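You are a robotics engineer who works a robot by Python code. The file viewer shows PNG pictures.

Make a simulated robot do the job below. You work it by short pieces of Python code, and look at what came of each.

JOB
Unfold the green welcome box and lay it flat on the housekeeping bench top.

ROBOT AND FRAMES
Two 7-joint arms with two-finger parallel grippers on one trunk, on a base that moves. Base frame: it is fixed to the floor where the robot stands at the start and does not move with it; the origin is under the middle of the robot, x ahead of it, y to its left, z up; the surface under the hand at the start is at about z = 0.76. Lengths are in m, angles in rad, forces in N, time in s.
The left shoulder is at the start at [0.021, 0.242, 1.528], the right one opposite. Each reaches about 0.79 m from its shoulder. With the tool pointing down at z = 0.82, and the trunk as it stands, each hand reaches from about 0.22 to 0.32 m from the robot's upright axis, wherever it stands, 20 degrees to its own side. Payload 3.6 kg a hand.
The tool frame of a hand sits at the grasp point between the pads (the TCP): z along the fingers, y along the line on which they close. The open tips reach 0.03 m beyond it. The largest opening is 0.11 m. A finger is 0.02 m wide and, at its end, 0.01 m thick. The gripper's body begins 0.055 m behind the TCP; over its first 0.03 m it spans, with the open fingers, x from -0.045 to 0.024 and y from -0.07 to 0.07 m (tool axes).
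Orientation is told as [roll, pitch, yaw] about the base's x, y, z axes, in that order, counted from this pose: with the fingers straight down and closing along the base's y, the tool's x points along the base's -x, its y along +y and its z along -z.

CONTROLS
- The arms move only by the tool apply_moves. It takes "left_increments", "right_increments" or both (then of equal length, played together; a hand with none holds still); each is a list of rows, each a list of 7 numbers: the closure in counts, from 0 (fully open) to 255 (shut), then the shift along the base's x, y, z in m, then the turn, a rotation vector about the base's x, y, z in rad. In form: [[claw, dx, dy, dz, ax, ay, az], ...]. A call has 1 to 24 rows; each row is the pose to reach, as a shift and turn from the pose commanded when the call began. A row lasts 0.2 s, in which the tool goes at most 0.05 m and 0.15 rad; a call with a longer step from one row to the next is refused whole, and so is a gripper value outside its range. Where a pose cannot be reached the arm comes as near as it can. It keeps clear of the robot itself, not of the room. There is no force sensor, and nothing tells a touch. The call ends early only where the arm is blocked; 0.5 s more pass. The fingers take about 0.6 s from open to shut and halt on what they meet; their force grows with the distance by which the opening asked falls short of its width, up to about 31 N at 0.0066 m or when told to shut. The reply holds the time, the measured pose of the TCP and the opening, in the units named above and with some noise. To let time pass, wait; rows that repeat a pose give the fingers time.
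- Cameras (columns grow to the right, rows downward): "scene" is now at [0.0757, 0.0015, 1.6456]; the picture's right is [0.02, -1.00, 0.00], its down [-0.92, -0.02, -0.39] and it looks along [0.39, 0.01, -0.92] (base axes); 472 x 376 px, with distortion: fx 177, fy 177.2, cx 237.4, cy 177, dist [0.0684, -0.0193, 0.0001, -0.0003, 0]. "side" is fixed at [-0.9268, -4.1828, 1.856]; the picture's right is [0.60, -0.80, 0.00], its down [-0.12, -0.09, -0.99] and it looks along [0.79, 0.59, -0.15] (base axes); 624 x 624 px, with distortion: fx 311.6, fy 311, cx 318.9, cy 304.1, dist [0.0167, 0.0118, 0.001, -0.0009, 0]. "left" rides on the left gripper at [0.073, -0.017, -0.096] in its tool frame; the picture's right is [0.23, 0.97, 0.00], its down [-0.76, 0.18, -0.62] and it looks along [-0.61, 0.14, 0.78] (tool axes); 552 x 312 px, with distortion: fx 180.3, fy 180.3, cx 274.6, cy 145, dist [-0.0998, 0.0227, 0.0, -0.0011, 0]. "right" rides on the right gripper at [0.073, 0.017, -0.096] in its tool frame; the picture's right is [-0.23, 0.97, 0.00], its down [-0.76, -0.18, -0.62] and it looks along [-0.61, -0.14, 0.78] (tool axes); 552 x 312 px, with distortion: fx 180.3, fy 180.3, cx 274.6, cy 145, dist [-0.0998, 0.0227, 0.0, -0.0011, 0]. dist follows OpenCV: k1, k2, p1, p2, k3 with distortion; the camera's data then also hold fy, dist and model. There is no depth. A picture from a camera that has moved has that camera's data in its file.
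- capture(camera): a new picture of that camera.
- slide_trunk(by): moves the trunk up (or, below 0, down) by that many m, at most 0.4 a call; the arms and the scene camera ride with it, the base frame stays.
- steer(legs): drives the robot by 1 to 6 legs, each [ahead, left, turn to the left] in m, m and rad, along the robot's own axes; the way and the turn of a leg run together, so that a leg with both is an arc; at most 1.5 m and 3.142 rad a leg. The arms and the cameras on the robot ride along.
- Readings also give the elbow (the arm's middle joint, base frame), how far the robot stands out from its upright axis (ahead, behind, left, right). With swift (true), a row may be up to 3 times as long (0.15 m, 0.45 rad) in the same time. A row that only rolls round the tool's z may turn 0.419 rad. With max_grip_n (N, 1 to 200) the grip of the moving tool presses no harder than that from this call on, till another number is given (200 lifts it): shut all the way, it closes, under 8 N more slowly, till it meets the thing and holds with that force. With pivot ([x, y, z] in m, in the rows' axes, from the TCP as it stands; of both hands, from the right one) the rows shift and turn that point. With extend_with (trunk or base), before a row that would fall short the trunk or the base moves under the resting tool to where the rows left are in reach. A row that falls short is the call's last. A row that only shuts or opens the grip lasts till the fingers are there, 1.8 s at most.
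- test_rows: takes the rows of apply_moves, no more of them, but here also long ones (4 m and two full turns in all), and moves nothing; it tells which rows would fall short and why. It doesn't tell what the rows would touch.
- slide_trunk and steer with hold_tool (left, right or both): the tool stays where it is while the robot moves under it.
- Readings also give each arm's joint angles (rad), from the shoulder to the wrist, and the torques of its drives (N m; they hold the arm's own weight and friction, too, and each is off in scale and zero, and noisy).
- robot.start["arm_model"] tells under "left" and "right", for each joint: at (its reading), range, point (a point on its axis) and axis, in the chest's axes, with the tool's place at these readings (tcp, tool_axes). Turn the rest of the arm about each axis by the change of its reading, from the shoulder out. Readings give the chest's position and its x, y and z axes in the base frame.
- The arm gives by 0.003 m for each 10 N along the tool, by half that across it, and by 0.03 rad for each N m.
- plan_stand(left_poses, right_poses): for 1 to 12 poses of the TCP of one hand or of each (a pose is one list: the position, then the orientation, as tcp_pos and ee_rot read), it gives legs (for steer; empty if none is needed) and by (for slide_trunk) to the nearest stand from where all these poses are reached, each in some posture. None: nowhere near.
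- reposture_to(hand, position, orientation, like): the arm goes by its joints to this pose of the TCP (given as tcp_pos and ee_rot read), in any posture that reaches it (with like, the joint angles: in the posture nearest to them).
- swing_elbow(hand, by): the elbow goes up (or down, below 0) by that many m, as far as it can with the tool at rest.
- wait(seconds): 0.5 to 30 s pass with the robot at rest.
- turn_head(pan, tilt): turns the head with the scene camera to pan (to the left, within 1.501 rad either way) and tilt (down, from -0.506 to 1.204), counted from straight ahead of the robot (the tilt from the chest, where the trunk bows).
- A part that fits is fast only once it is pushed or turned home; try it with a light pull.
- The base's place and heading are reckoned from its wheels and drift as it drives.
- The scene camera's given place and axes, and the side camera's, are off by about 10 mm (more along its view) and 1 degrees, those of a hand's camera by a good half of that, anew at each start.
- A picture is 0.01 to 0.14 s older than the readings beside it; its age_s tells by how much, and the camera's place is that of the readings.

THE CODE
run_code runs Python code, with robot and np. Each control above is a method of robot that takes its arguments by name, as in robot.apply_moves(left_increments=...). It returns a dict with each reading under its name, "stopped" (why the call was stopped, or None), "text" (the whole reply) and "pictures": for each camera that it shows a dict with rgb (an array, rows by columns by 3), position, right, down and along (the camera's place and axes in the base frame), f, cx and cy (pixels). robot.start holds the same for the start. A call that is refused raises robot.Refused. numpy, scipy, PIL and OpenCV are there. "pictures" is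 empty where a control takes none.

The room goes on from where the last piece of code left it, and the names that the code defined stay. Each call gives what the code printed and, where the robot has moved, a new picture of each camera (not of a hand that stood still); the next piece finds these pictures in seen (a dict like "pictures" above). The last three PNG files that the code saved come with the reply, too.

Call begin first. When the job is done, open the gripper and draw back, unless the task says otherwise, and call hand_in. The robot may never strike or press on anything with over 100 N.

Request:
begin()

```text
The code runs in /workdir/runs/start0.
time: 0.0
left_tcp_pos: [0.3457, 0.3889, 1.1587]
left_ee_rot: [-0.001, -0.002, 0.0]
left_grip_width: 0.11
left_joint angles: [0.342, 1.143, -0.656, 1.895, 1.632, -1.742, 1.1]
left_joint torques: [9.27, 9.04, 5.84, 2.79, 0.08, 0.05, 0.02]
left_elbow: [0.092, 0.5197, 1.3971]
right_tcp_pos: [0.3658, -0.3023, 1.0526]
right_ee_rot: [0.003, 0.001, -0.001]
right_grip_width: 0.1099
right_joint angles: [0.134, -0.108, 0.307, 1.646, 2.246, 2.161, 2.072]
right_joint torques: [8.81, 1.22, -0.81, 6.65, -0.02, 0.07, 0.04]
right_elbow: [0.0881, -0.2162, 1.2242]
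trunk travel left (down, up): [-0.641, 0.122]
robot x, y, heading: [0.0011, 0.0015, -0.001]
stands out: [0.423, 0.276, 0.594, 0.373]
chest position: [0.0024, 0.0012, 1.5272]
chest axes: [[1.0, 0.0, -0.0038], [0.0, 1.0, -0.0001], [0.0038, 0.0001, 1.0]]
head pan, tilt: [0.021, 1.175]
at 0 s; pictures: scene, right, left, side
```

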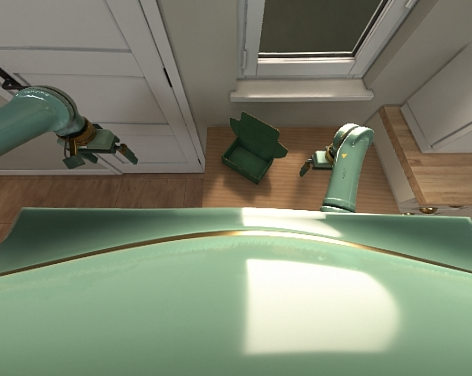

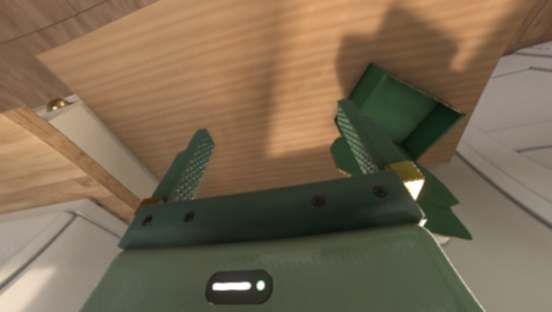

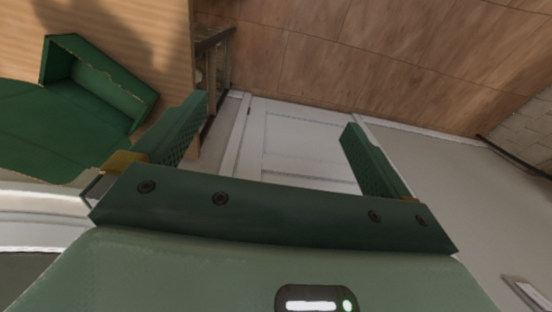

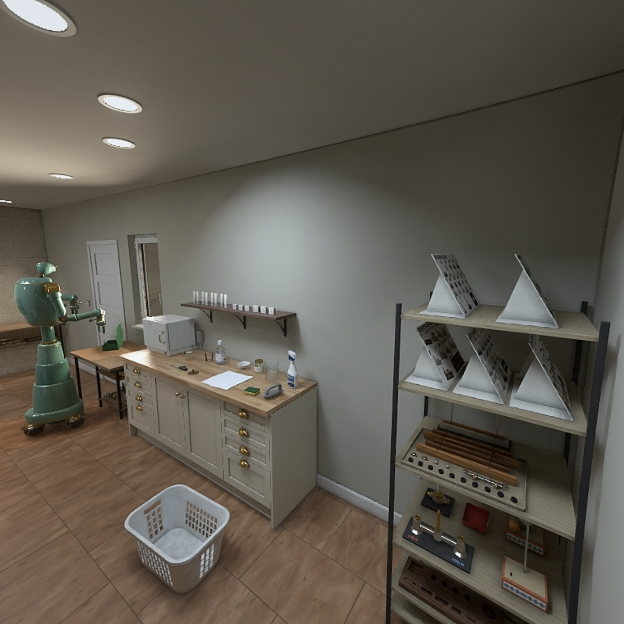

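```python
from PIL import Image
import cv2, json
st=robot.start
print(st.keys())
for k,v in st['pictures'].items():
    print(k,{a:b for a,b in v.items() if a!='rgb'})
print(st['arm_model'])
def crop(pic,x0,y0,x1,y1,s,name):
    im=Image.fromarray(pic['rgb']).crop((x0,y0,x1,y1)).resize((int((x1-x0)*s),int((y1-y0)*s)),Image.BICUBIC)
    im.save(name)
crop(st['pictures']['scene'],190,90,330,220,7,'a.png')
crop(st['pictures']['right'],300,30,500,260,4,'b.png')
crop(st['pictures']['left'],0,10,200,200,5,'c.png')
```

```text
dict_keys(['stopped', 'text', 'time', 'left_tcp_pos', 'left_ee_rot', 'left_grip_width', 'left_joint angles', 'left_joint torques', 'left_elbow', 'right_tcp_pos', 'right_ee_rot', 'right_grip_width', 'right_joint angles', 'right_joint torques', 'right_elbow', 'trunk travel left (down, up)', 'robot x, y, heading', 'stands out', 'chest position', 'chest axes', 'head pan, tilt', 'pictures', 'arm_model'])
scene {'position': array([7.5700e-02, 1.5000e-03, 1.6456e+00]), 'right': array([ 2.040e-02, -9.998e-01,  1.000e-04]), 'down': array([-0.9223, -0.0188, -0.3861]), 'along': array([ 0.386 ,  0.0078, -0.9225]), 'f': 177.0, 'cx': 237.4, 'cy': 177.0, 'fy': 177.2, 'dist': array([ 0.0684, -0.0193,  0.0001, -0.0003,  0.    ]), 'model': 'radial', 'age_s': 0.027}
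right {'position': array([ 0.2937, -0.286 ,  1.1487]), 'right': array([ 0.227 ,  0.9739, -0.0012]), 'down': array([ 0.7625, -0.177 ,  0.6223]), 'along': array([ 0.6058, -0.1421, -0.7828]), 'f': 180.3, 'cx': 274.6, 'cy': 145.0, 'fy': 180.3, 'dist': array([-0.0998,  0.0227,  0.    , -0.0011,  0.    ]), 'model': 'radial', 'age_s': 0.028}
left {'position': array([0.2721, 0.3692, 1.2555]), 'right': array([-2.269e-01,  9.740e-01,  5.000e-04]), 'down': array([0.7615, 0.177 , 0.6235]), 'along': array([ 0.6071,  0.1419, -0.7817]), 'f': 180.3, 'cx': 274.6, 'cy': 145.0, 'fy': 180.3, 'dist': array([-0.0998,  0.0227,  0.    , -0.0011,  0.    ]), 'model': 'radial', 'age_s': 0.05}
side {'position': array([-0.9268, -4.1828,  1.856 ]), 'right': array([ 0.5967, -0.8025,  0.    ]), 'down': array([-0.1189, -0.0884, -0.989 ]), 'along': array([ 0.7936,  0.5901, -0.1481]), 'f': 311.6, 'cx': 318.9, 'cy': 304.1, 'fy': 311.0, 'dist': array([ 0.0167,  0.0118,  0.001 , -0.0009,  0.    ]), 'model': 'radial', 'age_s': 0.082}
{'left': {'at': [0.34261, 1.14267, -0.65712, 1.89508, 1.63188, -1.74219, 1.10008], 'range': [[-1.15192, 2.96706], [-0.40143, 2.56563], [-2.56563, 2.56563], [0.03491, 2.51327], [-2.86234, 2.86234], [-2.86234, 2.86234], [-3.00197, 3.00197]], 'point': [[0.0196, 0.1735, 0.0003], [0.0196, 0.2415, 0.0003], [0.0327, 0.3267, -0.0363], [0.0903, 0.518, -0.1292], [0.1802, 0.4919, -0.1533], [0.3446, 0.3881, -0.1767], [0.3448, 0.3881, -0.2317]], 'axis': [[0.0, -1.0, -0.0001], [0.9418, 0.0, 0.3362], [-0.1396, -0.9098, 0.3909], [-0.3331, -0.3286, -0.8838], [-0.8394, 0.5303, 0.1192], [-0.7734, -0.3929, 0.4974], [-0.0036, 0.0001, 1.0]], 'slides': [False, False, False, False, False, False, False], 'tcp': [0.3453, 0.388, -0.3667], 'tool_axes': [[-1.0, -0.0004, -0.0036], [-0.0004, 1.0, -0.0001], [0.0036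, -0.0001, -1.0]]}, 'right': {'at': [0.13422, -0.10821, 0.30683, 1.64654, 2.24589, 2.16002, 2.07205], 'range': [[-1.15192, 2.96706], [-0.40143, 2.56563], [-2.56563, 2.56563], [0.03491, 2.51327], [-2.86234, 2.86234], [-2.86234, 2.86234], [-3.00197, 3.00197]], 'point': [[0.0196, -0.1739, 0.0002], [0.0196, -0.2419, 0.0002], [0.0321, -0.2318, -0.092], [0.0889, -0.2169, -0.3044], [0.1811, -0.2428, -0.3171], [0.3645, -0.303, -0.2839], [0.3647, -0.303, -0.3389]], 'axis': [[0.0, -1.0, -0.0001], [-0.991, 0.0, -0.1341], [0.1333, 0.1081, -0.9852], [-0.2854, -0.9477, -0.1426], [0.9363, -0.3075, 0.1698], [0.7612, 0.4166, -0.4971], [0.0037, 0.0007, -1.0]], 'slides': [False, False, False, False, False, False, False], 'tcp': [0.3652, -0.3029, -0.4739], 'tool_axes': [[-1.0, -0.0002, -0.0037], [-0.0002, 1.0, 0.0007], [0.0037, 0.0007, -1.0]]}}
at 0 s; pictures: a.png, b.png, c.png
```

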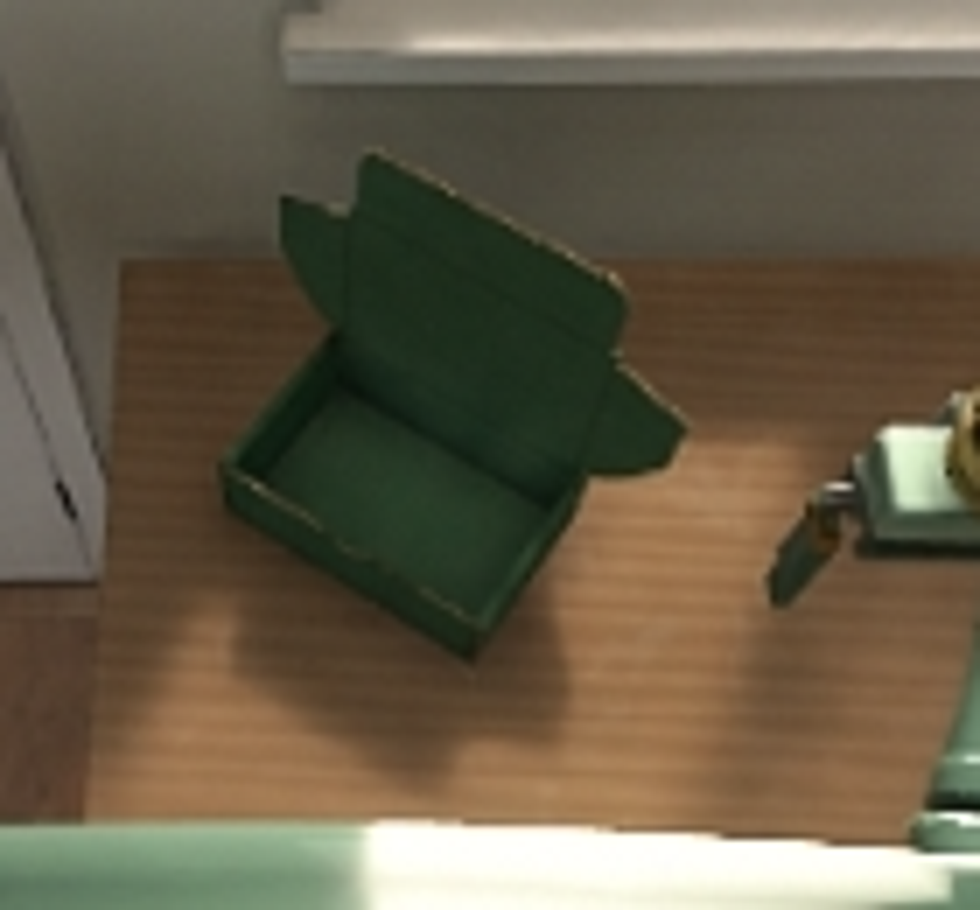

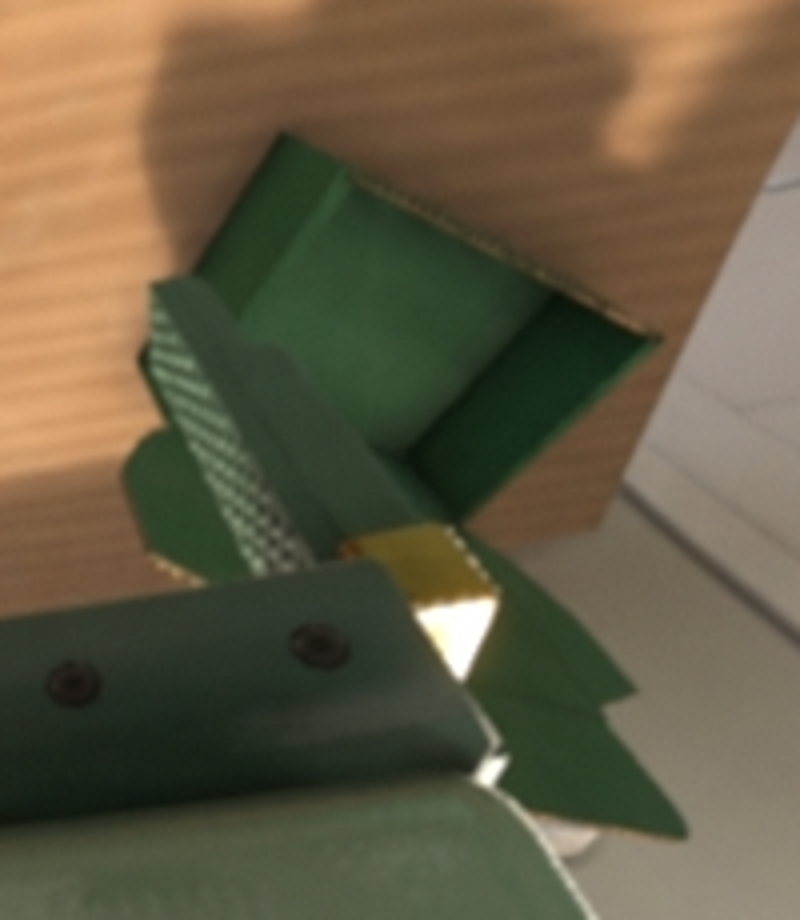

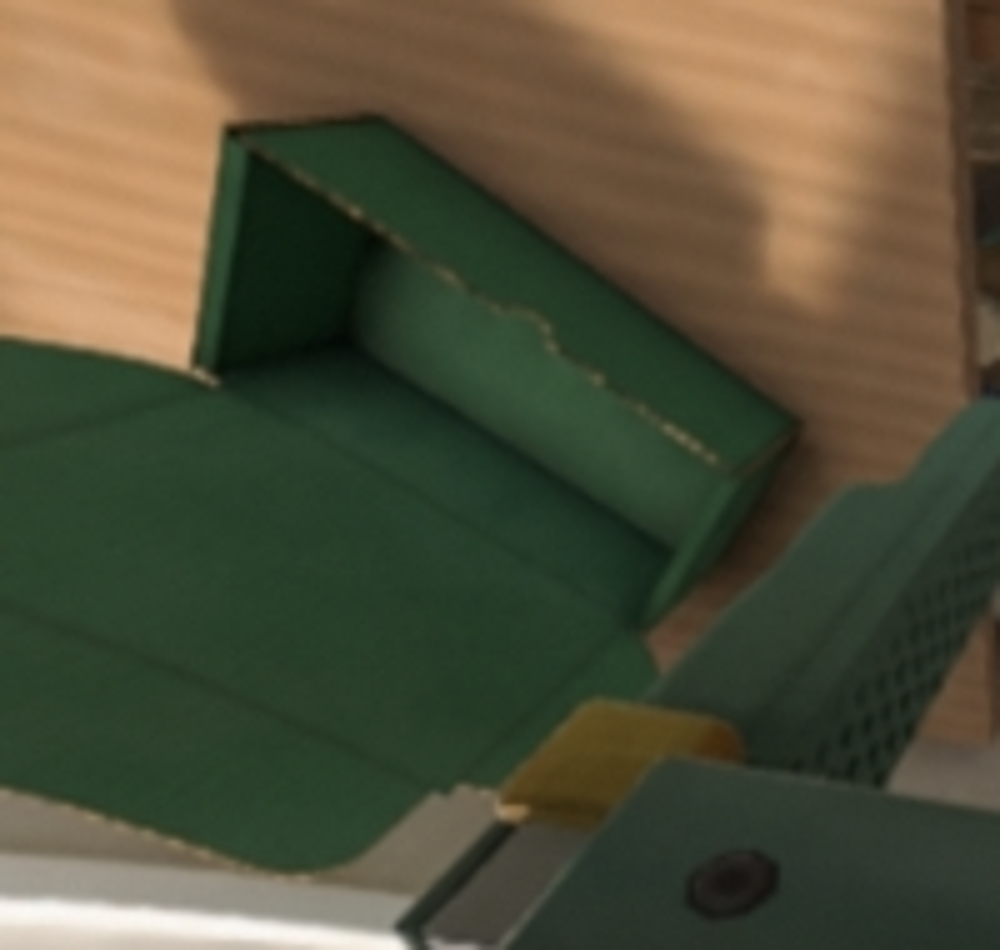

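```python
from scipy.spatial.transform import Rotation as Rot
np.set_printoptions(precision=4,suppress=True)
def Kd(p):
    return np.array([[p['f'],0,p['cx']],[0,p.get('fy',p['f']),p['cy']],[0,0,1.]]), np.array(p['dist'],float)
def Rc(p): return np.array([p['right'],p['down'],p['along']]).T
def ray(p,u,v):
    K,d=Kd(p)
    xy=cv2.undistortPointsIter(np.array([[[u,v]]],float),K,d,None,None,(cv2.TERM_CRITERIA_COUNT|cv2.TERM_CRITERIA_EPS,100,1e-9))[0,0]
    r=Rc(p)@np.array([xy[0],xy[1],1.]); return np.array(p['position']),r/np.linalg.norm(r)
def onz(p,u,v,z):
    o,r=ray(p,u,v); return o+r*(z-o[2])/r[2]
def proj(p,P):
    P=np.atleast_2d(np.array(P,float)); K,d=Kd(p)
    Q=(P-np.array(p['position']))@Rc(p)
    uv,_=cv2.projectPoints(Q,np.zeros(3),np.zeros(3),K,d)
    return uv[:,0,:]
def tri(*obs):
    A=np.zeros((3,3));b=np.zeros(3);rs=[]
    for p,u,v in obs:
        o,r=ray(p,u,v);M=np.eye(3)-np.outer(r,r);A+=M;b+=M@o;rs.append((o,M))
    X=np.linalg.solve(A,b)
    return X,[round(float(np.linalg.norm(M@(X-o))),4) for o,M in rs]
P0=st['pictures']
S=lambda x,y:(P0['scene'],190+x/7-.5,90+y/7-.5)
Rr=lambda x,y:(P0['right'],300+x/4-.5,30+y/4-.5)
L=lambda x,y:(P0['left'],0+x/5-.5,10+y/5-.5)
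print('front-left top',tri(S(222,465),Rr(660,340),L(730,470)))
print('front-right top',tri(S(478,628),Rr(345,175),L(228,130)))
print('front-right bot',tri(S(472,660),Rr(285,130),L(378,115)))
print('front-left bot',tri(S(226,508),L(800,425)))
print('back-right top',tri(S(588,478),L(195,365)))
print('back-left top',tri(S(335,332),L(645,630),Rr(465,525)))
print('lid top left',tri(S(352,210),L(450,790)))
print('table corner', tri(S(120,260),Rr(598,528)))
for u,v in [(207,127),(202,205),(365,127),(398,212)]: print(onz(P0['scene'],u,v,0.76))
print(onz(P0['right'],38,54,.76))
```

```text
front-left top (array([0.5436, 0.0852, 0.8289]), [0.0131, 0.0103, 0.0059])
front-right top (array([ 0.4181, -0.1048,  0.8272]), [0.0143, 0.0112, 0.0062])
front-right bot (array([ 0.4166, -0.1053,  0.7608]), [0.0116, 0.009, 0.0051])
front-left bot (array([0.5282, 0.0963, 0.784 ]), [0.0048, 0.0048])
back-right top (array([ 0.5278, -0.1754,  0.8409]), [0.004, 0.004])
back-left top (array([0.6655, 0.0053, 0.8297]), [0.0115, 0.0034, 0.0088])
lid top left (array([0.6502, 0.0028, 0.9794]), [0.0031, 0.0031])
table corner (array([0.8022, 0.2054, 0.7402]), [0.0096, 0.0096])
[0.7727 0.2011 0.76  ]
[0.289  0.1851 0.76  ]
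[ 0.7831 -0.7419  0.76  ]
[ 0.2794 -0.7696  0.76  ]
[ 0.24   -0.7898  0.76  ]
at 0 s; pictures: none, as the robot has not moved
```

```python
crop(P0['side'],0,230,170,450,5,'a.png')
print(robot.plan_stand(left_poses=[[0.55,0.1,0.79,0,0,0],[0.35,0.0,0.79,0,0,0]],right_poses=[[0.55,-0.2,0.79,0,0,0],[0.35,-0.2,0.79,0,0,0]]))
print(robot.test_rows(right_increments=[[0,0.15,0.1,-0.2,0,0,0]])['text'])
```

```text
{'stopped': None, 'text': 'legs: []\nby: -0.4', 'legs': [], 'by': -0.4, 'pictures': {}}
right hand would fall short: row 1 (row 1: the arm is stretched; short by 0.098 m and 0.0 rad; the last pose is in reach with the trunk moved by -0.2 m; with extend_with the robot looks for a place from which the rows are in reach)
at 0 s; pictures: scene, side, a.png
```

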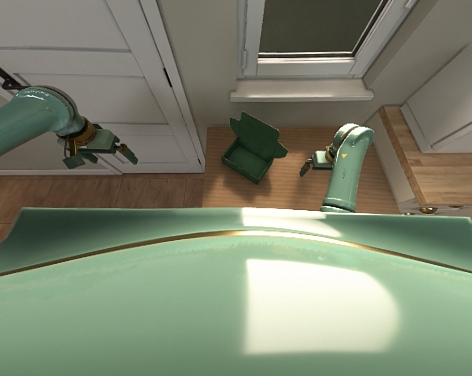

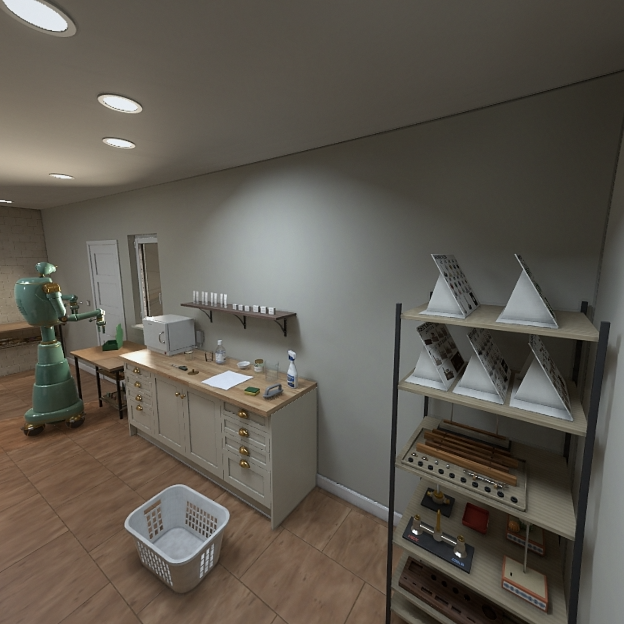

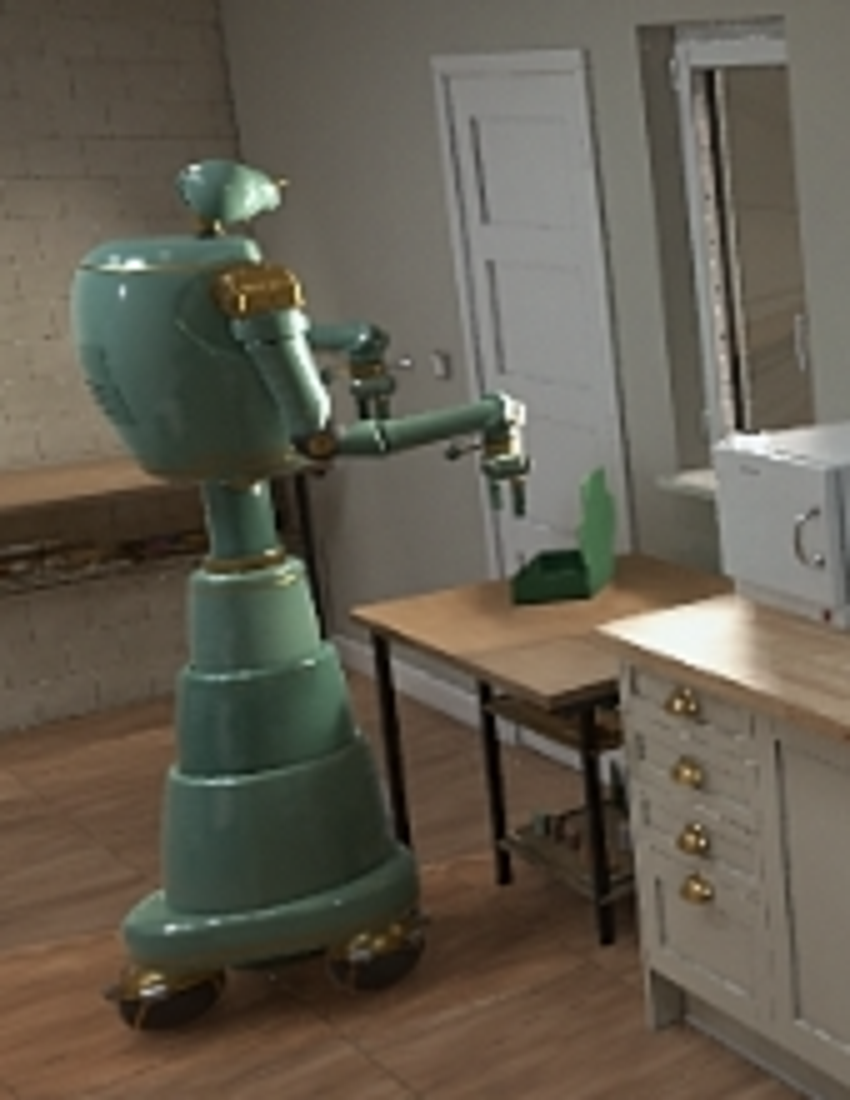

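```python
def onplane(p,u,v,P,n):
    o,r=ray(p,u,v); n=np.array(n,float); return o+r*((np.array(P)-o)@n)/(r@n)
D=lambda x,y:(P0['side'],x/5-.5,230+y/5-.5)
print('tcp',proj(P0['side'],[st['right_tcp_pos'],st['right_elbow'],[0.0757,0,1.6456]])*5-np.array([0,230*5])+2.5)
for nm,(x,y) in dict(chestbotfront=(305,465),chestbotback=(150,470),col=(270,520),base=(415,870),b2=(360,740),b3=(333,645),b4=(305,572),b4back=(190,572),baseback=(125,930)).items():
    print(nm,onplane(*D(x,y),[0,0,0],[0.35,1,0]))
for nm,(x,y) in dict(tfl=(352,610),tfr=(552,695),tbl=(640,553),boxfr=(515,603)).items():
    print(nm,onz(*D(x,y),0.76))
# chest edge in the scene picture
for u,v in [(237,208),(22,208),(237,232)]:
    o,r=ray(P0['scene'],u,v); print(r/-r[2])
# bench front edge in right cam
for u,v in [(38,54),(100,27),(155,2)]:print(onz(P0['right'],u,v,.76))
```

```text
tcp [[520.9353 510.1856]
 [335.5632 448.9258]
 [266.8023 239.022 ]]
chestbotfront [ 0.0829 -0.029   1.1686]
chestbotback [-0.1356  0.0475  1.1869]
col [ 0.0218 -0.0076  1.0585]
base [ 0.181  -0.0633  0.2296]
b2 [ 0.1168 -0.0409  0.5503]
b3 [ 0.0923 -0.0323  0.7709]
b4 [ 0.0635 -0.0222  0.9384]
b4back [-0.1003  0.0351  0.9677]
baseback [-0.2505  0.0877  0.2361]
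tfl [0.2128 0.291  0.76  ]
tfr [ 0.2453 -0.7268  0.76  ]
tbl [0.8239 0.2998 0.76  ]
boxfr [0.4514 0.0471 0.76  ]
[ 0.2272  0.0068 -1.    ]
[ 0.213   1.1703 -1.    ]
[ 0.0975  0.0041 -1.    ]
[ 0.24   -0.7898  0.76  ]
[ 0.2327 -0.6199  0.76  ]
[ 0.2282 -0.4903  0.76  ]
at 0 s; pictures: none, as the robot has not moved
```

```python
R0=np.diag([-1.,1,-1])
def E2R(e): return Rot.from_euler('xyz',e).as_matrix()@R0
def R2E(R): return Rot.from_matrix(R@R0).as_euler('xyz')
last=st
cmd={}
grip={'left':0,'right':0}
def meas(h,r=None):
    r=r or last
    return np.array(r[h+'_tcp_pos'],float),E2R(r[h+'_ee_rot'])
def sync(hs=('left','right')):
    for h in hs: cmd[h]=meas(h)
sync()
def rep(r=None):
    r=r or last
    print('t',r['time'],'stopped',r['stopped'])
    for h in('left','right'):
        print(' ',h,np.array(r[h+'_tcp_pos']),np.array(r[h+'_ee_rot']),'w',r[h+'_grip_width'],'err',np.round((np.array(r[h+'_tcp_pos'])-cmd[h][0])*1000,1),'elbow',np.array(r[h+'_elbow']),'q',np.round(r[h+'_joint angles'],2))
last=robot.slide_trunk(by=-0.25,hold_tool='both')
print(last['text'])
rep()
```

```text
time: 4.4
left_tcp_pos: [0.3462, 0.3889, 1.1592]
left_ee_rot: [-0.001, -0.002, 0.0]
left_grip_width: 0.11
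left_joint angles: [0.782, 1.367, -0.613, 2.129, 2.29, -2.203, 1.459]
left_joint torques: [8.37, 7.11, 5.98, 0.31, 0.0, 0.14, -0.02]
left_elbow: [0.1033, 0.5435, 1.2948]
right_tcp_pos: [0.3662, -0.3025, 1.053]
right_ee_rot: [0.003, 0.001, -0.001]
right_grip_width: 0.1099
right_joint angles: [0.382, 0.726, -0.302, 2.107, 2.754, 2.864, 2.489]
right_joint torques: [8.82, 5.92, 4.91, 3.98, -0.04, -0.01, 0.02]
right_elbow: [0.1421, -0.4438, 1.1253]
right hand out of reach, approached as far as the arm can: row 1
trunk travel left (down, up): [-0.453, 0.31]
robot x, y, heading: [0.0011, 0.0015, -0.001]
stands out: [0.424, 0.276, 0.616, 0.52]
chest position: [0.0165, -0.0008, 1.3407]
chest axes: [[0.999, 0.0, -0.0457], [0.0, 1.0, 0.0], [0.0457, 0.0, 0.999]]
head pan, tilt: [0.021, 1.175]
t 4.4 stopped None
  left [0.3462 0.3889 1.1592] [-0.001 -0.002  0.   ] w 0.11 err [0.5 0.  0.5] elbow [0.1033 0.5435 1.2948] q [ 0.78  1.37 -0.61  2.13  2.29 -2.2   1.46]
  right [ 0.3662 -0.3025  1.053 ] [ 0.003  0.001 -0.001] w 0.1099 err [ 0.4 -0.2  0.4] elbow [ 0.1421 -0.4438  1.1253] q [ 0.38  0.73 -0.3   2.11  2.75  2.86  2.49]
at 4 s; pictures: scene, side
```

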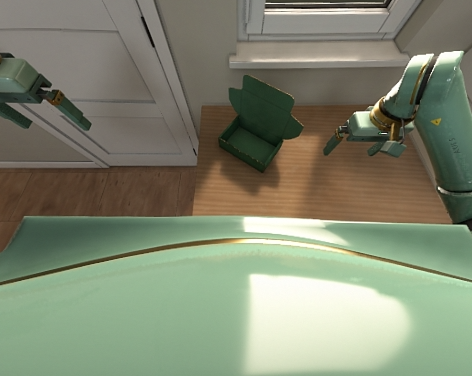

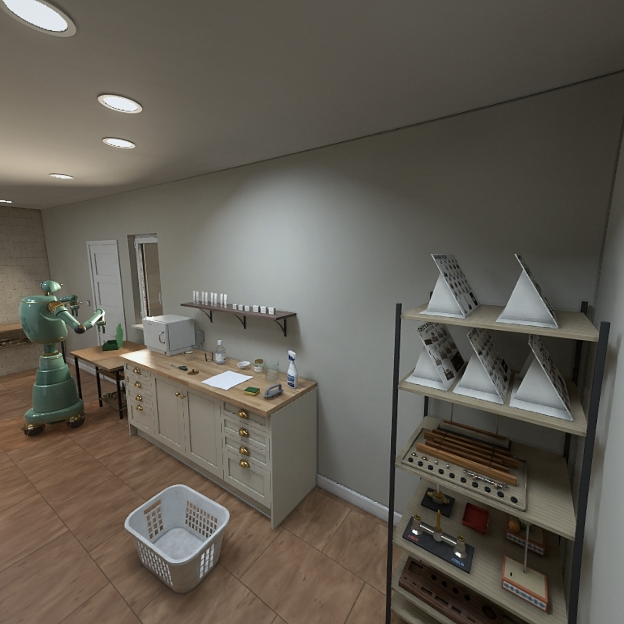

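```python
AM=st['arm_model']
def fk_chest(h,q,allpts=False):
    m=AM[h]; T=np.eye(4); pts=[];axs=[]
    for i in range(7):
        a=np.array(m['axis'][i]);a/=np.linalg.norm(a);p=np.array(m['point'][i])
        pts.append(T[:3,:3]@p+T[:3,3]);axs.append(T[:3,:3]@a)
        R=Rot.from_rotvec(a*(q[i]-m['at'][i])).as_matrix()
        Ti=np.eye(4);Ti[:3,:3]=R;Ti[:3,3]=p-R@p
        T=T@Ti
    p=T[:3,:3]@np.array(m['tcp'])+T[:3,3]; R=T[:3,:3]@np.array(m['tool_axes']).T
    return (p,R,np.array(pts),np.array(axs)) if allpts else (p,R)
def chest(r=None):
    r=r or last
    return np.array(r['chest position']),np.array(r['chest axes']).T
def fk(h,q,r=None):
    c,C=chest(r);p,R,pts,axs=fk_chest(h,q,True);return c+C@p,C@R,c+pts@C.T,axs@C.T
for h in('left','right'):
    p,R,pts,_=fk(h,last[h+'_joint angles']);print(p,R2E(R),pts[3])
def ik(h,p,R,q0,ch=None,it=100,center=0.02):
    c,C=ch or chest(); pt=C.T@(np.array(p)-c);Rt=C.T@R
    rg=np.array(AM[h]['range']);q=np.array(q0,float);mid=rg.mean(1);hw=(rg[:,1]-rg[:,0])/2
    for k in range(it):
        pp,RR,pts,axs=fk_chest(h,q,True)
        e=np.r_[pt-pp,0.3*Rot.from_matrix(Rt@RR.T).as_rotvec()]
        J=np.vstack([np.cross(axs,pp-pts).T,0.3*axs.T])
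        Ji=J.T@np.linalg.inv(J@J.T+1e-4*np.eye(6))
        g=-((q-mid)/hw)**5*center*5
        dq=Ji@e+((np.eye(7)-Ji@J)@g if k<it-8 else 0)
        n=np.abs(dq).max()
        if n>0.3:dq*=0.3/n
        q=np.clip(q+dq,rg[:,0],rg[:,1])
    pp,RR=fk_chest(h,q)
    return q,np.linalg.norm(pt-pp),np.linalg.norm(Rot.from_matrix(Rt@RR.T).as_rotvec())
def mkrows(h,wps,step=0.03,astep=0.12):
    # wps: list of (p,R,grip[,n]) absolute
    p0,Rb=cmd[h];rows=[];pp,RR=p0,Rb;g=grip[h]
    for w in wps:
        p=pp if w[0] is None else np.array(w[0],float);R=RR if w[1] is None else w[1]
        g=w[2] if len(w)>2 and w[2] is not None else g
        rv=Rot.from_matrix(R@RR.T).as_rotvec()
        n=max(1,int(np.ceil(np.linalg.norm(p-pp)/step-1e-6)),int(np.ceil(np.linalg.norm(rv)/astep-1e-6)))
        if len(w)>3:n=max(n,w[3])
        for k in range(1,n+1):
            rows.append((pp+(p-pp)*k/n,Rot.from_rotvec(rv*k/n).as_matrix()@RR,g))
        pp,RR=p,R
    return rows
def rel(h,rows):
    p0,Rb=cmd[h]
    return [[float(g)]+[float(x) for x in p-p0]+[float(x) for x in Rot.from_matrix(R@Rb.T).as_rotvec()] for p,R,g in rows]
def go(left=None,right=None,step=0.03,astep=0.12,quiet=False,**kw):
    global last
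    rows={h:mkrows(h,w,step,astep) for h,w in(('left',left),('right',right)) if w}
    n=max(len(v) for v in rows.values())
    for h in rows: rows[h]+= [rows[h][-1]]*(n-len(rows[h]))
    for i in range(0,n,24):
        a={h+'_increments':rel(h,v[i:i+24]) for h,v in rows.items()}
        last=robot.apply_moves(**a,**kw)
        for h,v in rows.items():
            p,R,g=v[i:i+24][-1];cmd[h]=(p,R);grip[h]=g
        extra=[l for l in last['text'].split('\n') if any(s in l for s in('reach','block','short','stop','back'))]
        if last['stopped'] or extra:
            print('!!',last['stopped'],extra);rep();sync(list(rows));return False
    if not quiet:rep()
    return True
def tst(left=None,right=None):
    a={h+'_increments':rel(h,mkrows(h,w,10,3)) for h,w in(('left',left),('right',right)) if w}
    return robot.test_rows(**a)['text']
def Rz(a): return Rot.from_euler('z',a).as_matrix()
def Rx(a): return Rot.from_euler('x',a).as_matrix()
def Ry(a): return Rot.from_euler('y',a).as_matrix()
d2r=np.pi/180
for tgt in [([0.45,0.02,0.95],[0,0,-0.58]),([0.47,0.03,0.9],[0,0,-0.58]),([0.5,0.02,0.8],[0,0,-0.58])]:
    print(ik('left',tgt[0],E2R(tgt[1]),last['left_joint angles']), tst(left=[(tgt[0],E2R(tgt[1]))]))
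```

```text
[0.3454 0.3877 1.1606] [0.0018 0.0006 0.0003] [0.1072 0.5429 1.2972]
[ 0.3649 -0.3038  1.0535] [ 0.0007 -0.0002 -0.0003] [ 0.1413 -0.4433  1.1235]
(array([ 1.0124,  0.1656, -1.3351,  1.32  ,  1.5544, -1.8536,  1.1025]), np.float64(2.423651445728339e-16), np.float64(4.942829846450474e-16)) every row is in reach
(array([ 0.9028,  0.0899, -1.2134,  1.0909,  1.3644, -1.7519,  0.8735]), np.float64(1.688662199466889e-16), np.float64(1.872388911278564e-16)) every row is in reach
(array([ 0.8757, -0.2265, -1.0333,  0.3349,  0.9983, -1.2813,  0.3651]), np.float64(0.018419954478377427), np.float64(0.03208751964357086)) left hand would fall short: row 1 (row 1: the arm is stretched; short by 0.023 m and 0.017 rad; the last pose is in reach with the trunk moved by -0.1 m; with extend_with the robot looks for a place from which the rows are in reach)
at 4 s; pictures: scene, side
```

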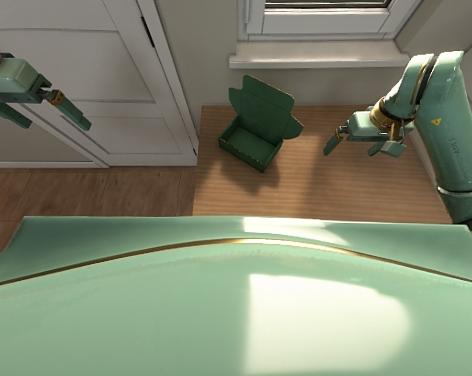

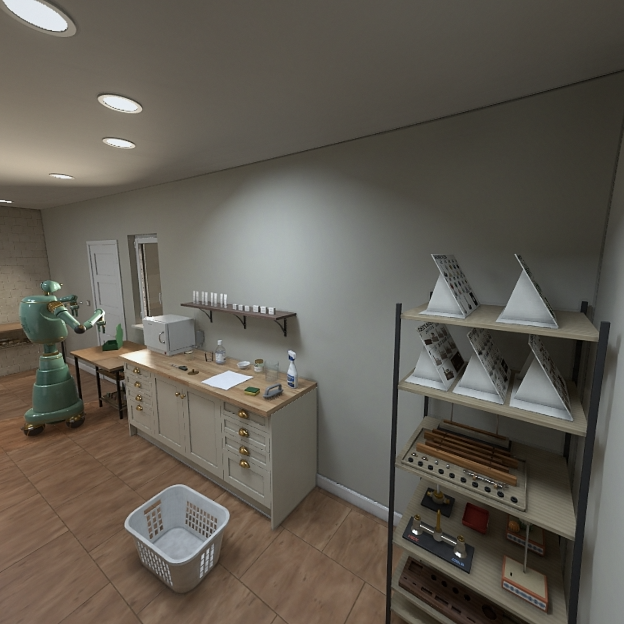

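```python
go(left=[([0.42,0.15,1.05],E2R([0,0,-0.4])),([0.50,-0.01,0.95],E2R([0,0,-0.58]))],right=[([0.42,-0.36,0.96],E2R([0,0,0]))])
last=robot.slide_trunk(by=-0.08,hold_tool='both');rep();print(last['text'])
```

```text
t 8.4 stopped None
  left [ 0.5001 -0.0121  0.9538] [ 0.     0.006 -0.579] w 0.11 err [ 0.1 -2.1  3.8] elbow [0.2888 0.1828 1.1611] q [ 0.95 -0.11 -0.98  0.91  1.29 -1.94  0.85]
  right [ 0.4197 -0.3596  0.9607] [ 0.003  0.001 -0.001] w 0.1099 err [-0.3  0.4  0.7] elbow [ 0.1393 -0.374   1.0725] q [ 0.32  0.44 -0.04  1.69  2.62  2.5   2.24]
t 10.3 stopped None
  left [ 0.5015 -0.012   0.9518] [ 0.     0.004 -0.579] w 0.11 err [ 1.5 -2.   1.8] elbow [0.3098 0.1958 1.0886] q [ 1.01 -0.07 -0.9   1.19  1.54 -2.33  1.18]
  right [ 0.4197 -0.3594  0.9606] [ 0.003  0.001 -0.001] w 0.1099 err [-0.3  0.6  0.6] elbow [ 0.1622 -0.4308  1.0371] q [ 0.44  0.67 -0.16  1.88  2.68  2.81  2.24]
time: 10.3
left_tcp_pos: [0.5015, -0.012, 0.9518]
left_ee_rot: [0.0, 0.004, -0.579]
left_grip_width: 0.11
left_joint angles: [1.012, -0.068, -0.902, 1.189, 1.536, -2.332, 1.18]
left_joint torques: [16.1, -3.28, 3.36, 4.66, 0.03, 0.09, 0.01]
left_elbow: [0.3098, 0.1958, 1.0886]
right_tcp_pos: [0.4197, -0.3594, 0.9606]
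right_ee_rot: [0.003, 0.001, -0.001]
right_grip_width: 0.1099
right_joint angles: [0.435, 0.667, -0.155, 1.881, 2.677, 2.812, 2.243]
right_joint torques: [10.67, 7.7, 4.34, 4.78, -0.06, 0.11, 0.11]
right_elbow: [0.1622, -0.4308, 1.0371]
trunk travel left (down, up): [-0.373, 0.39]
robot x, y, heading: [0.0011, 0.0015, -0.001]
stands out: [0.556, 0.276, 0.303, 0.505]
chest position: [0.0325, -0.0011, 1.262]
chest axes: [[0.9961, 0.0, -0.0888], [0.0, 1.0, 0.0002], [0.0888, -0.0002, 0.9961]]
head pan, tilt: [0.021, 1.175]
at 10 s; pictures: scene, right, left, side
```

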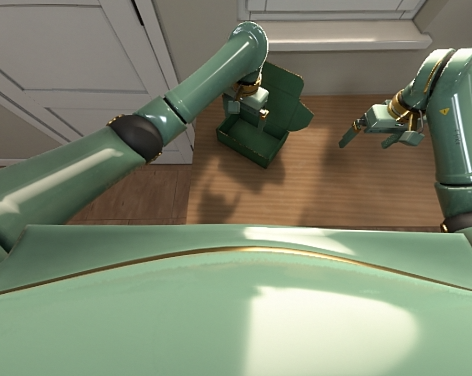

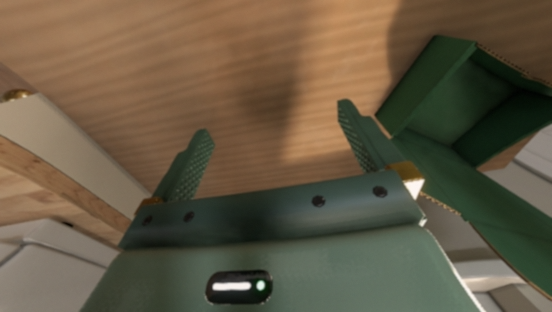

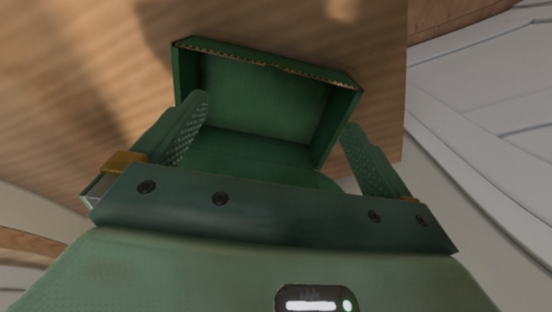

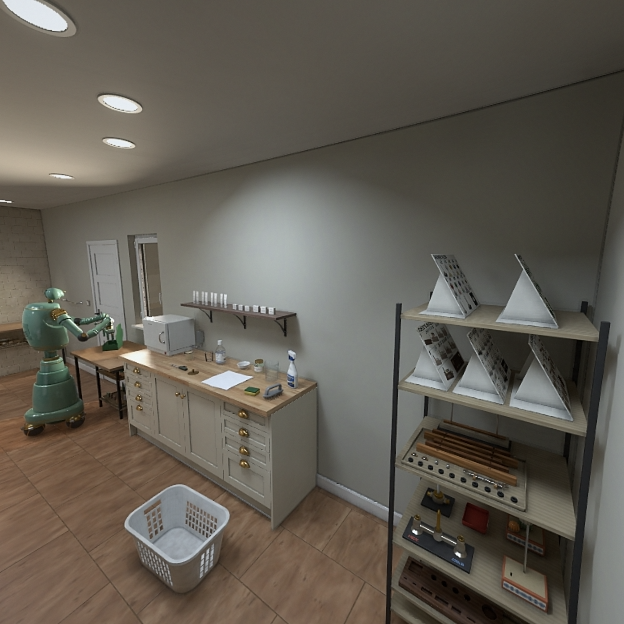

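```python
def cap(c,n=1):
    ps=[robot.capture(camera=c)['pictures'][c] for i in range(n)]
    p=dict(ps[-1]);p['rgb']=np.mean([q['rgb'] for q in ps],0)
    for k in('position','right','down','along'):p[k]=np.mean([q[k] for q in ps],0)
    return p
def zoom(pic,x0,y0,x1,y1,s,name,gain=1.0,gam=0.7,pts=None,lines=None,grid=True):
    a=np.clip(np.asarray(pic['rgb'],np.float32)/255*gain,0,1)**gam
    M=np.array([[s,0,-x0*s],[0,s,-y0*s]],float)
    im=cv2.warpAffine(a,M,(int((x1-x0)*s),int((y1-y0)*s)),flags=cv2.INTER_CUBIC)
    im=np.ascontiguousarray(np.clip(im*255,0,255).astype(np.uint8))
    if grid:
        g=10 if s>=5 else 20
        for u in range(int(np.ceil(x0/g)*g),int(x1),g):
            cv2.line(im,(int((u-x0)*s),0),(int((u-x0)*s),8),(255,255,0),1);cv2.putText(im,str(u),(int((u-x0)*s)-12,20),0,0.38,(255,255,0),1)
        for v in range(int(np.ceil(y0/g)*g),int(y1),g):
            cv2.line(im,(0,int((v-y0)*s)),(8,int((v-y0)*s)),(255,255,0),1);cv2.putText(im,str(v),(10,int((v-y0)*s)+4),0,0.38,(255,255,0),1)
    if pts is not None:
        for u,v in proj(pic,pts): cv2.circle(im,(int((u-x0)*s),int((v-y0)*s)),3,(255,0,0),1)
    if lines is not None:
        for A,B in lines:
            uv=proj(pic,np.linspace(A,B,8));cv2.polylines(im,[np.int32((uv-[x0,y0])*s)],False,(255,60,60),1,cv2.LINE_AA)
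    Image.fromarray(im).save(name)
L1=cap('left',4);R1=cap('right',4)
zoom(L1,160,20,380,200,5,'a.png',gain=1.8)
zoom(R1,360,20,552,220,5,'b.png',gain=1.5)
print(robot.wait(seconds=0.5)['time'])
```

```text
10.9
at 11 s; pictures: scene, side, a.png, b.png
```

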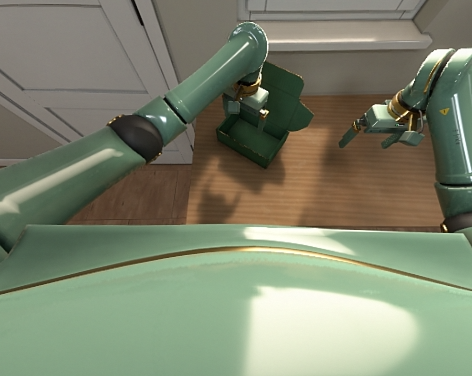

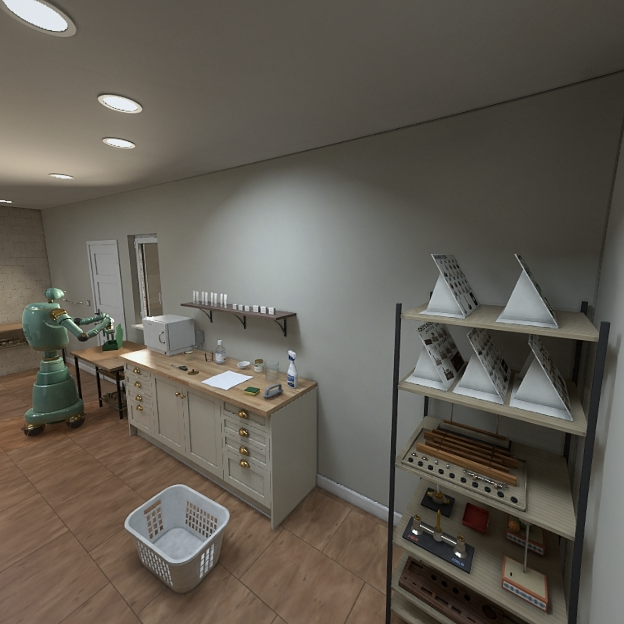

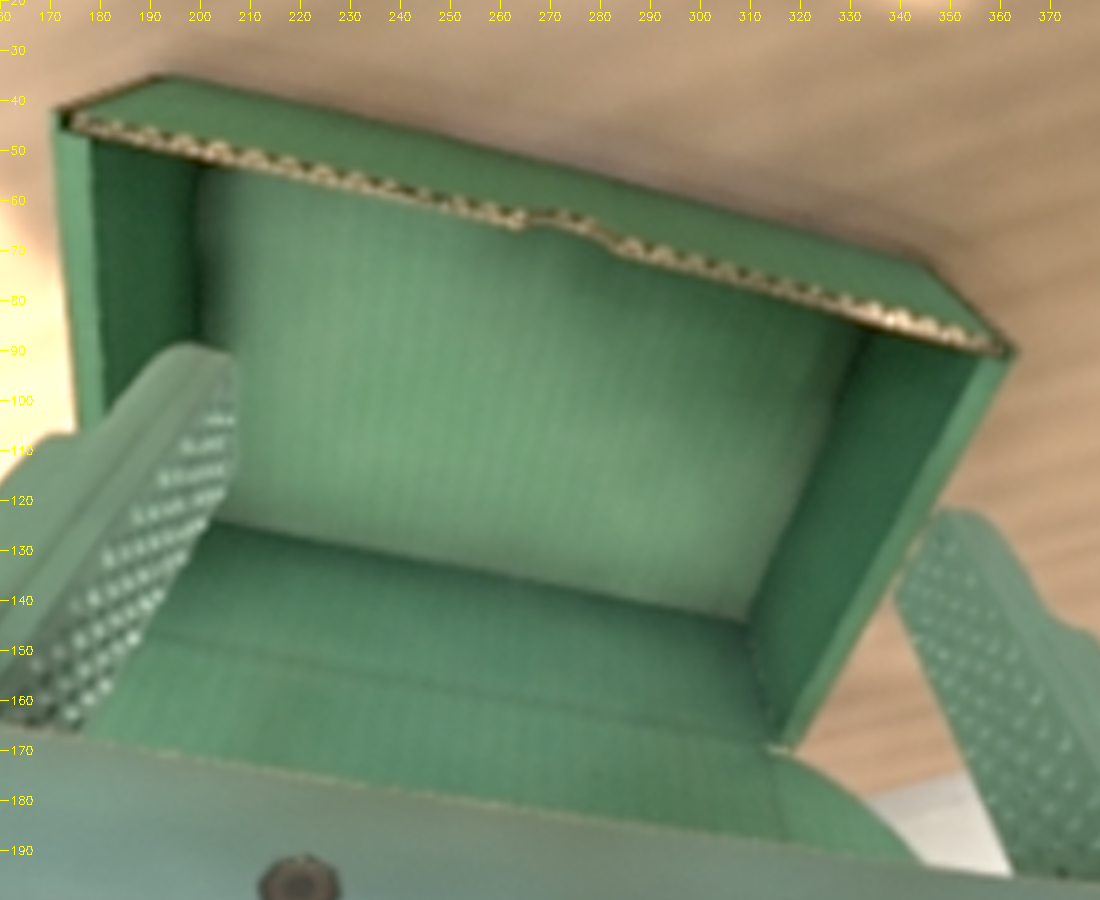

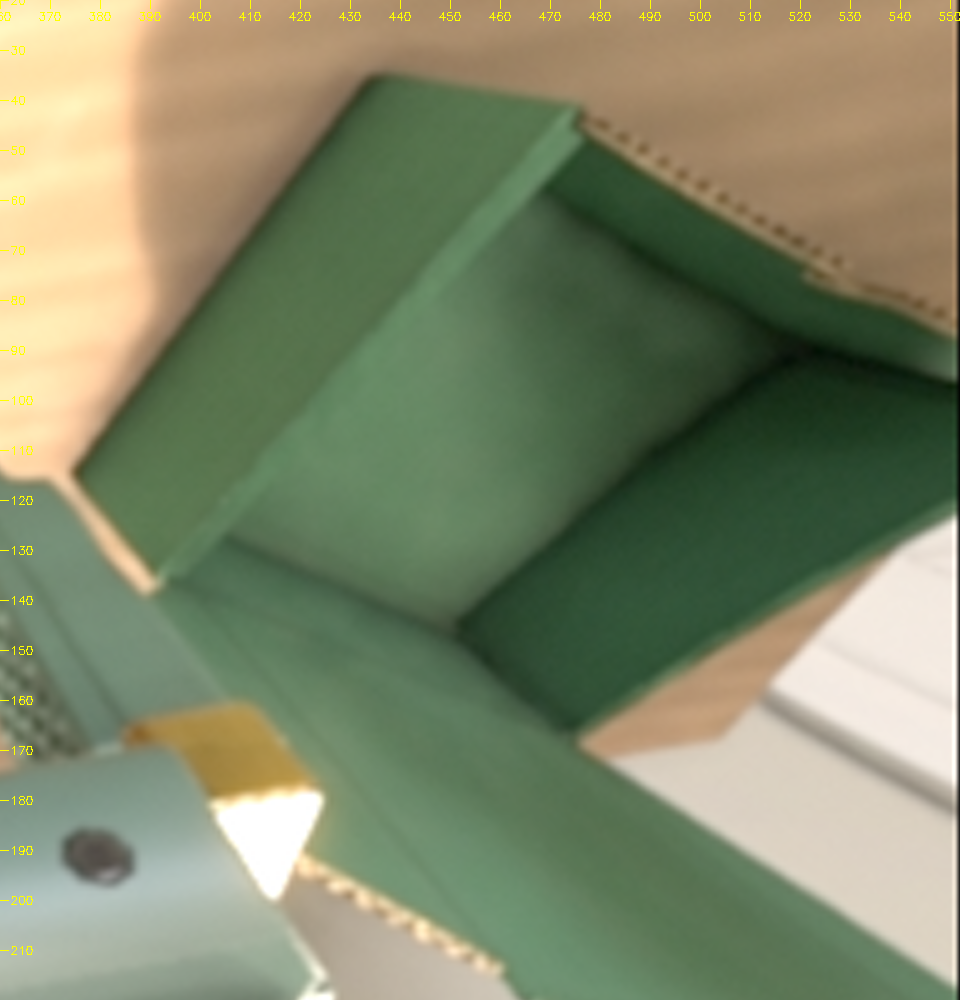

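```python
views={'L0':P0['left'],'R0':P0['right'],'L1':L1,'R1':R1}
go(left=[([0.47,-0.02,0.93],E2R([0,0,-1.3])),([0.455,-0.06,0.89],E2R([0,0,-1.7]))])
views['L2']=cap('left',4)
zoom(views['L2'],140,0,440,200,3.5,'a.png',gain=1.8)
```

```text
t 13.3 stopped None
  left [ 0.4561 -0.0618  0.8901] [ 0.002  0.004 -1.701] w 0.11 err [ 1.1 -1.8  0.1] elbow [0.2863 0.1736 1.0651] q [ 0.92 -0.14 -1.05  1.14  1.36 -2.11  0.03]
  right [ 0.4198 -0.3595  0.9604] [ 0.003  0.001 -0.001] w 0.1099 err [-0.2  0.5  0.4] elbow [ 0.1622 -0.4308  1.0371] q [ 0.44  0.67 -0.16  1.88  2.68  2.81  2.24]
at 13 s; pictures: scene, left, side, a.png
```

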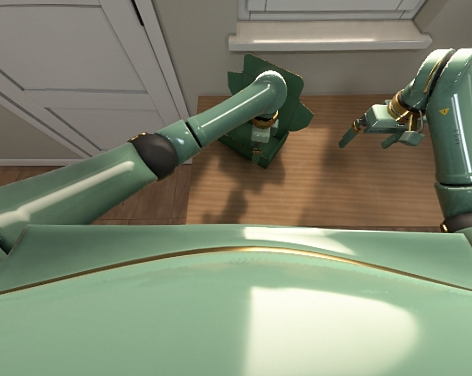

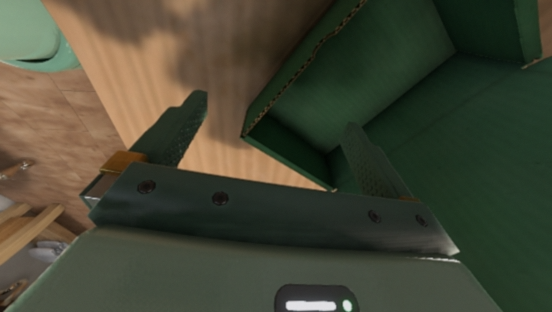

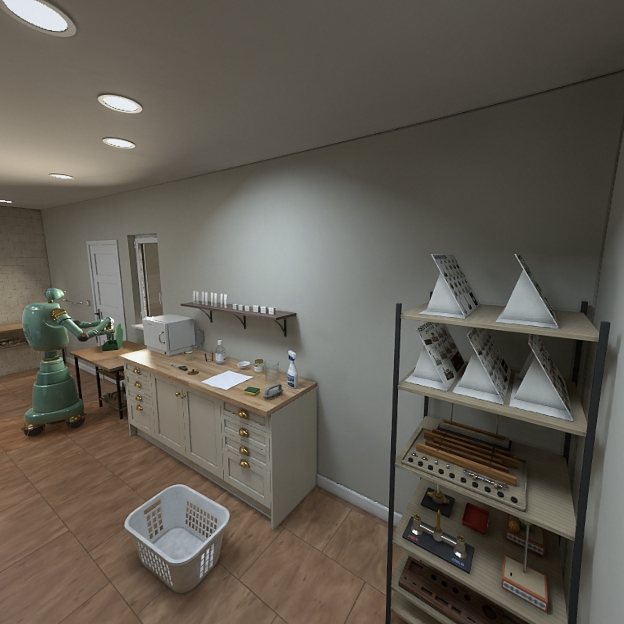

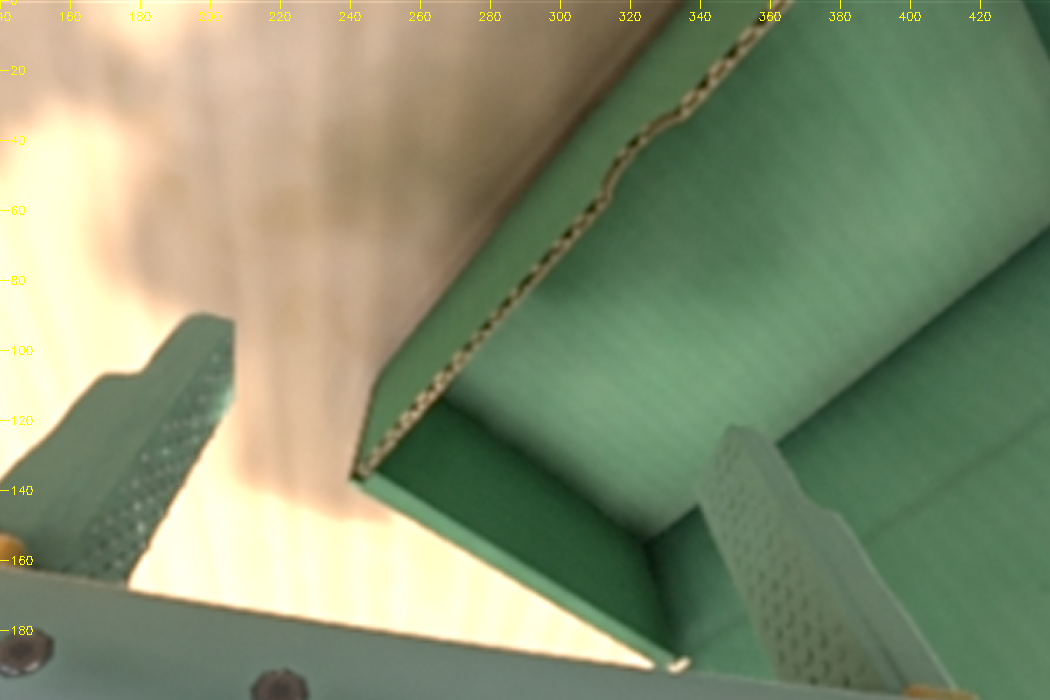

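```python
zoom(views['L2'],400,0,552,110,6,'a.png',gain=2.2)
go(left=[([0.46,-0.0,0.93],E2R([0,0,-0.9])),([0.50,0.06,0.92],E2R([0,0,0.3]))])
views['L3']=cap('left',4)
zoom(views['L3'],60,0,400,200,3.2,'b.png',gain=1.8)
```

```text
t 17.1 stopped None
  left [0.501  0.0577 0.9202] [-0.001  0.006  0.3  ] w 0.11 err [ 1.  -2.3  0.2] elbow [0.2923 0.2552 1.0569] q [ 0.9   0.1  -0.84  1.34  1.52 -2.33  1.97]
  right [ 0.4198 -0.3594  0.9603] [ 0.003  0.001 -0.001] w 0.1099 err [-0.2  0.6  0.3] elbow [ 0.1636 -0.4324  1.0341] q [ 0.44  0.67 -0.16  1.88  2.68  2.82  2.24]
at 17 s; pictures: scene, left, side, a.png, b.png
```

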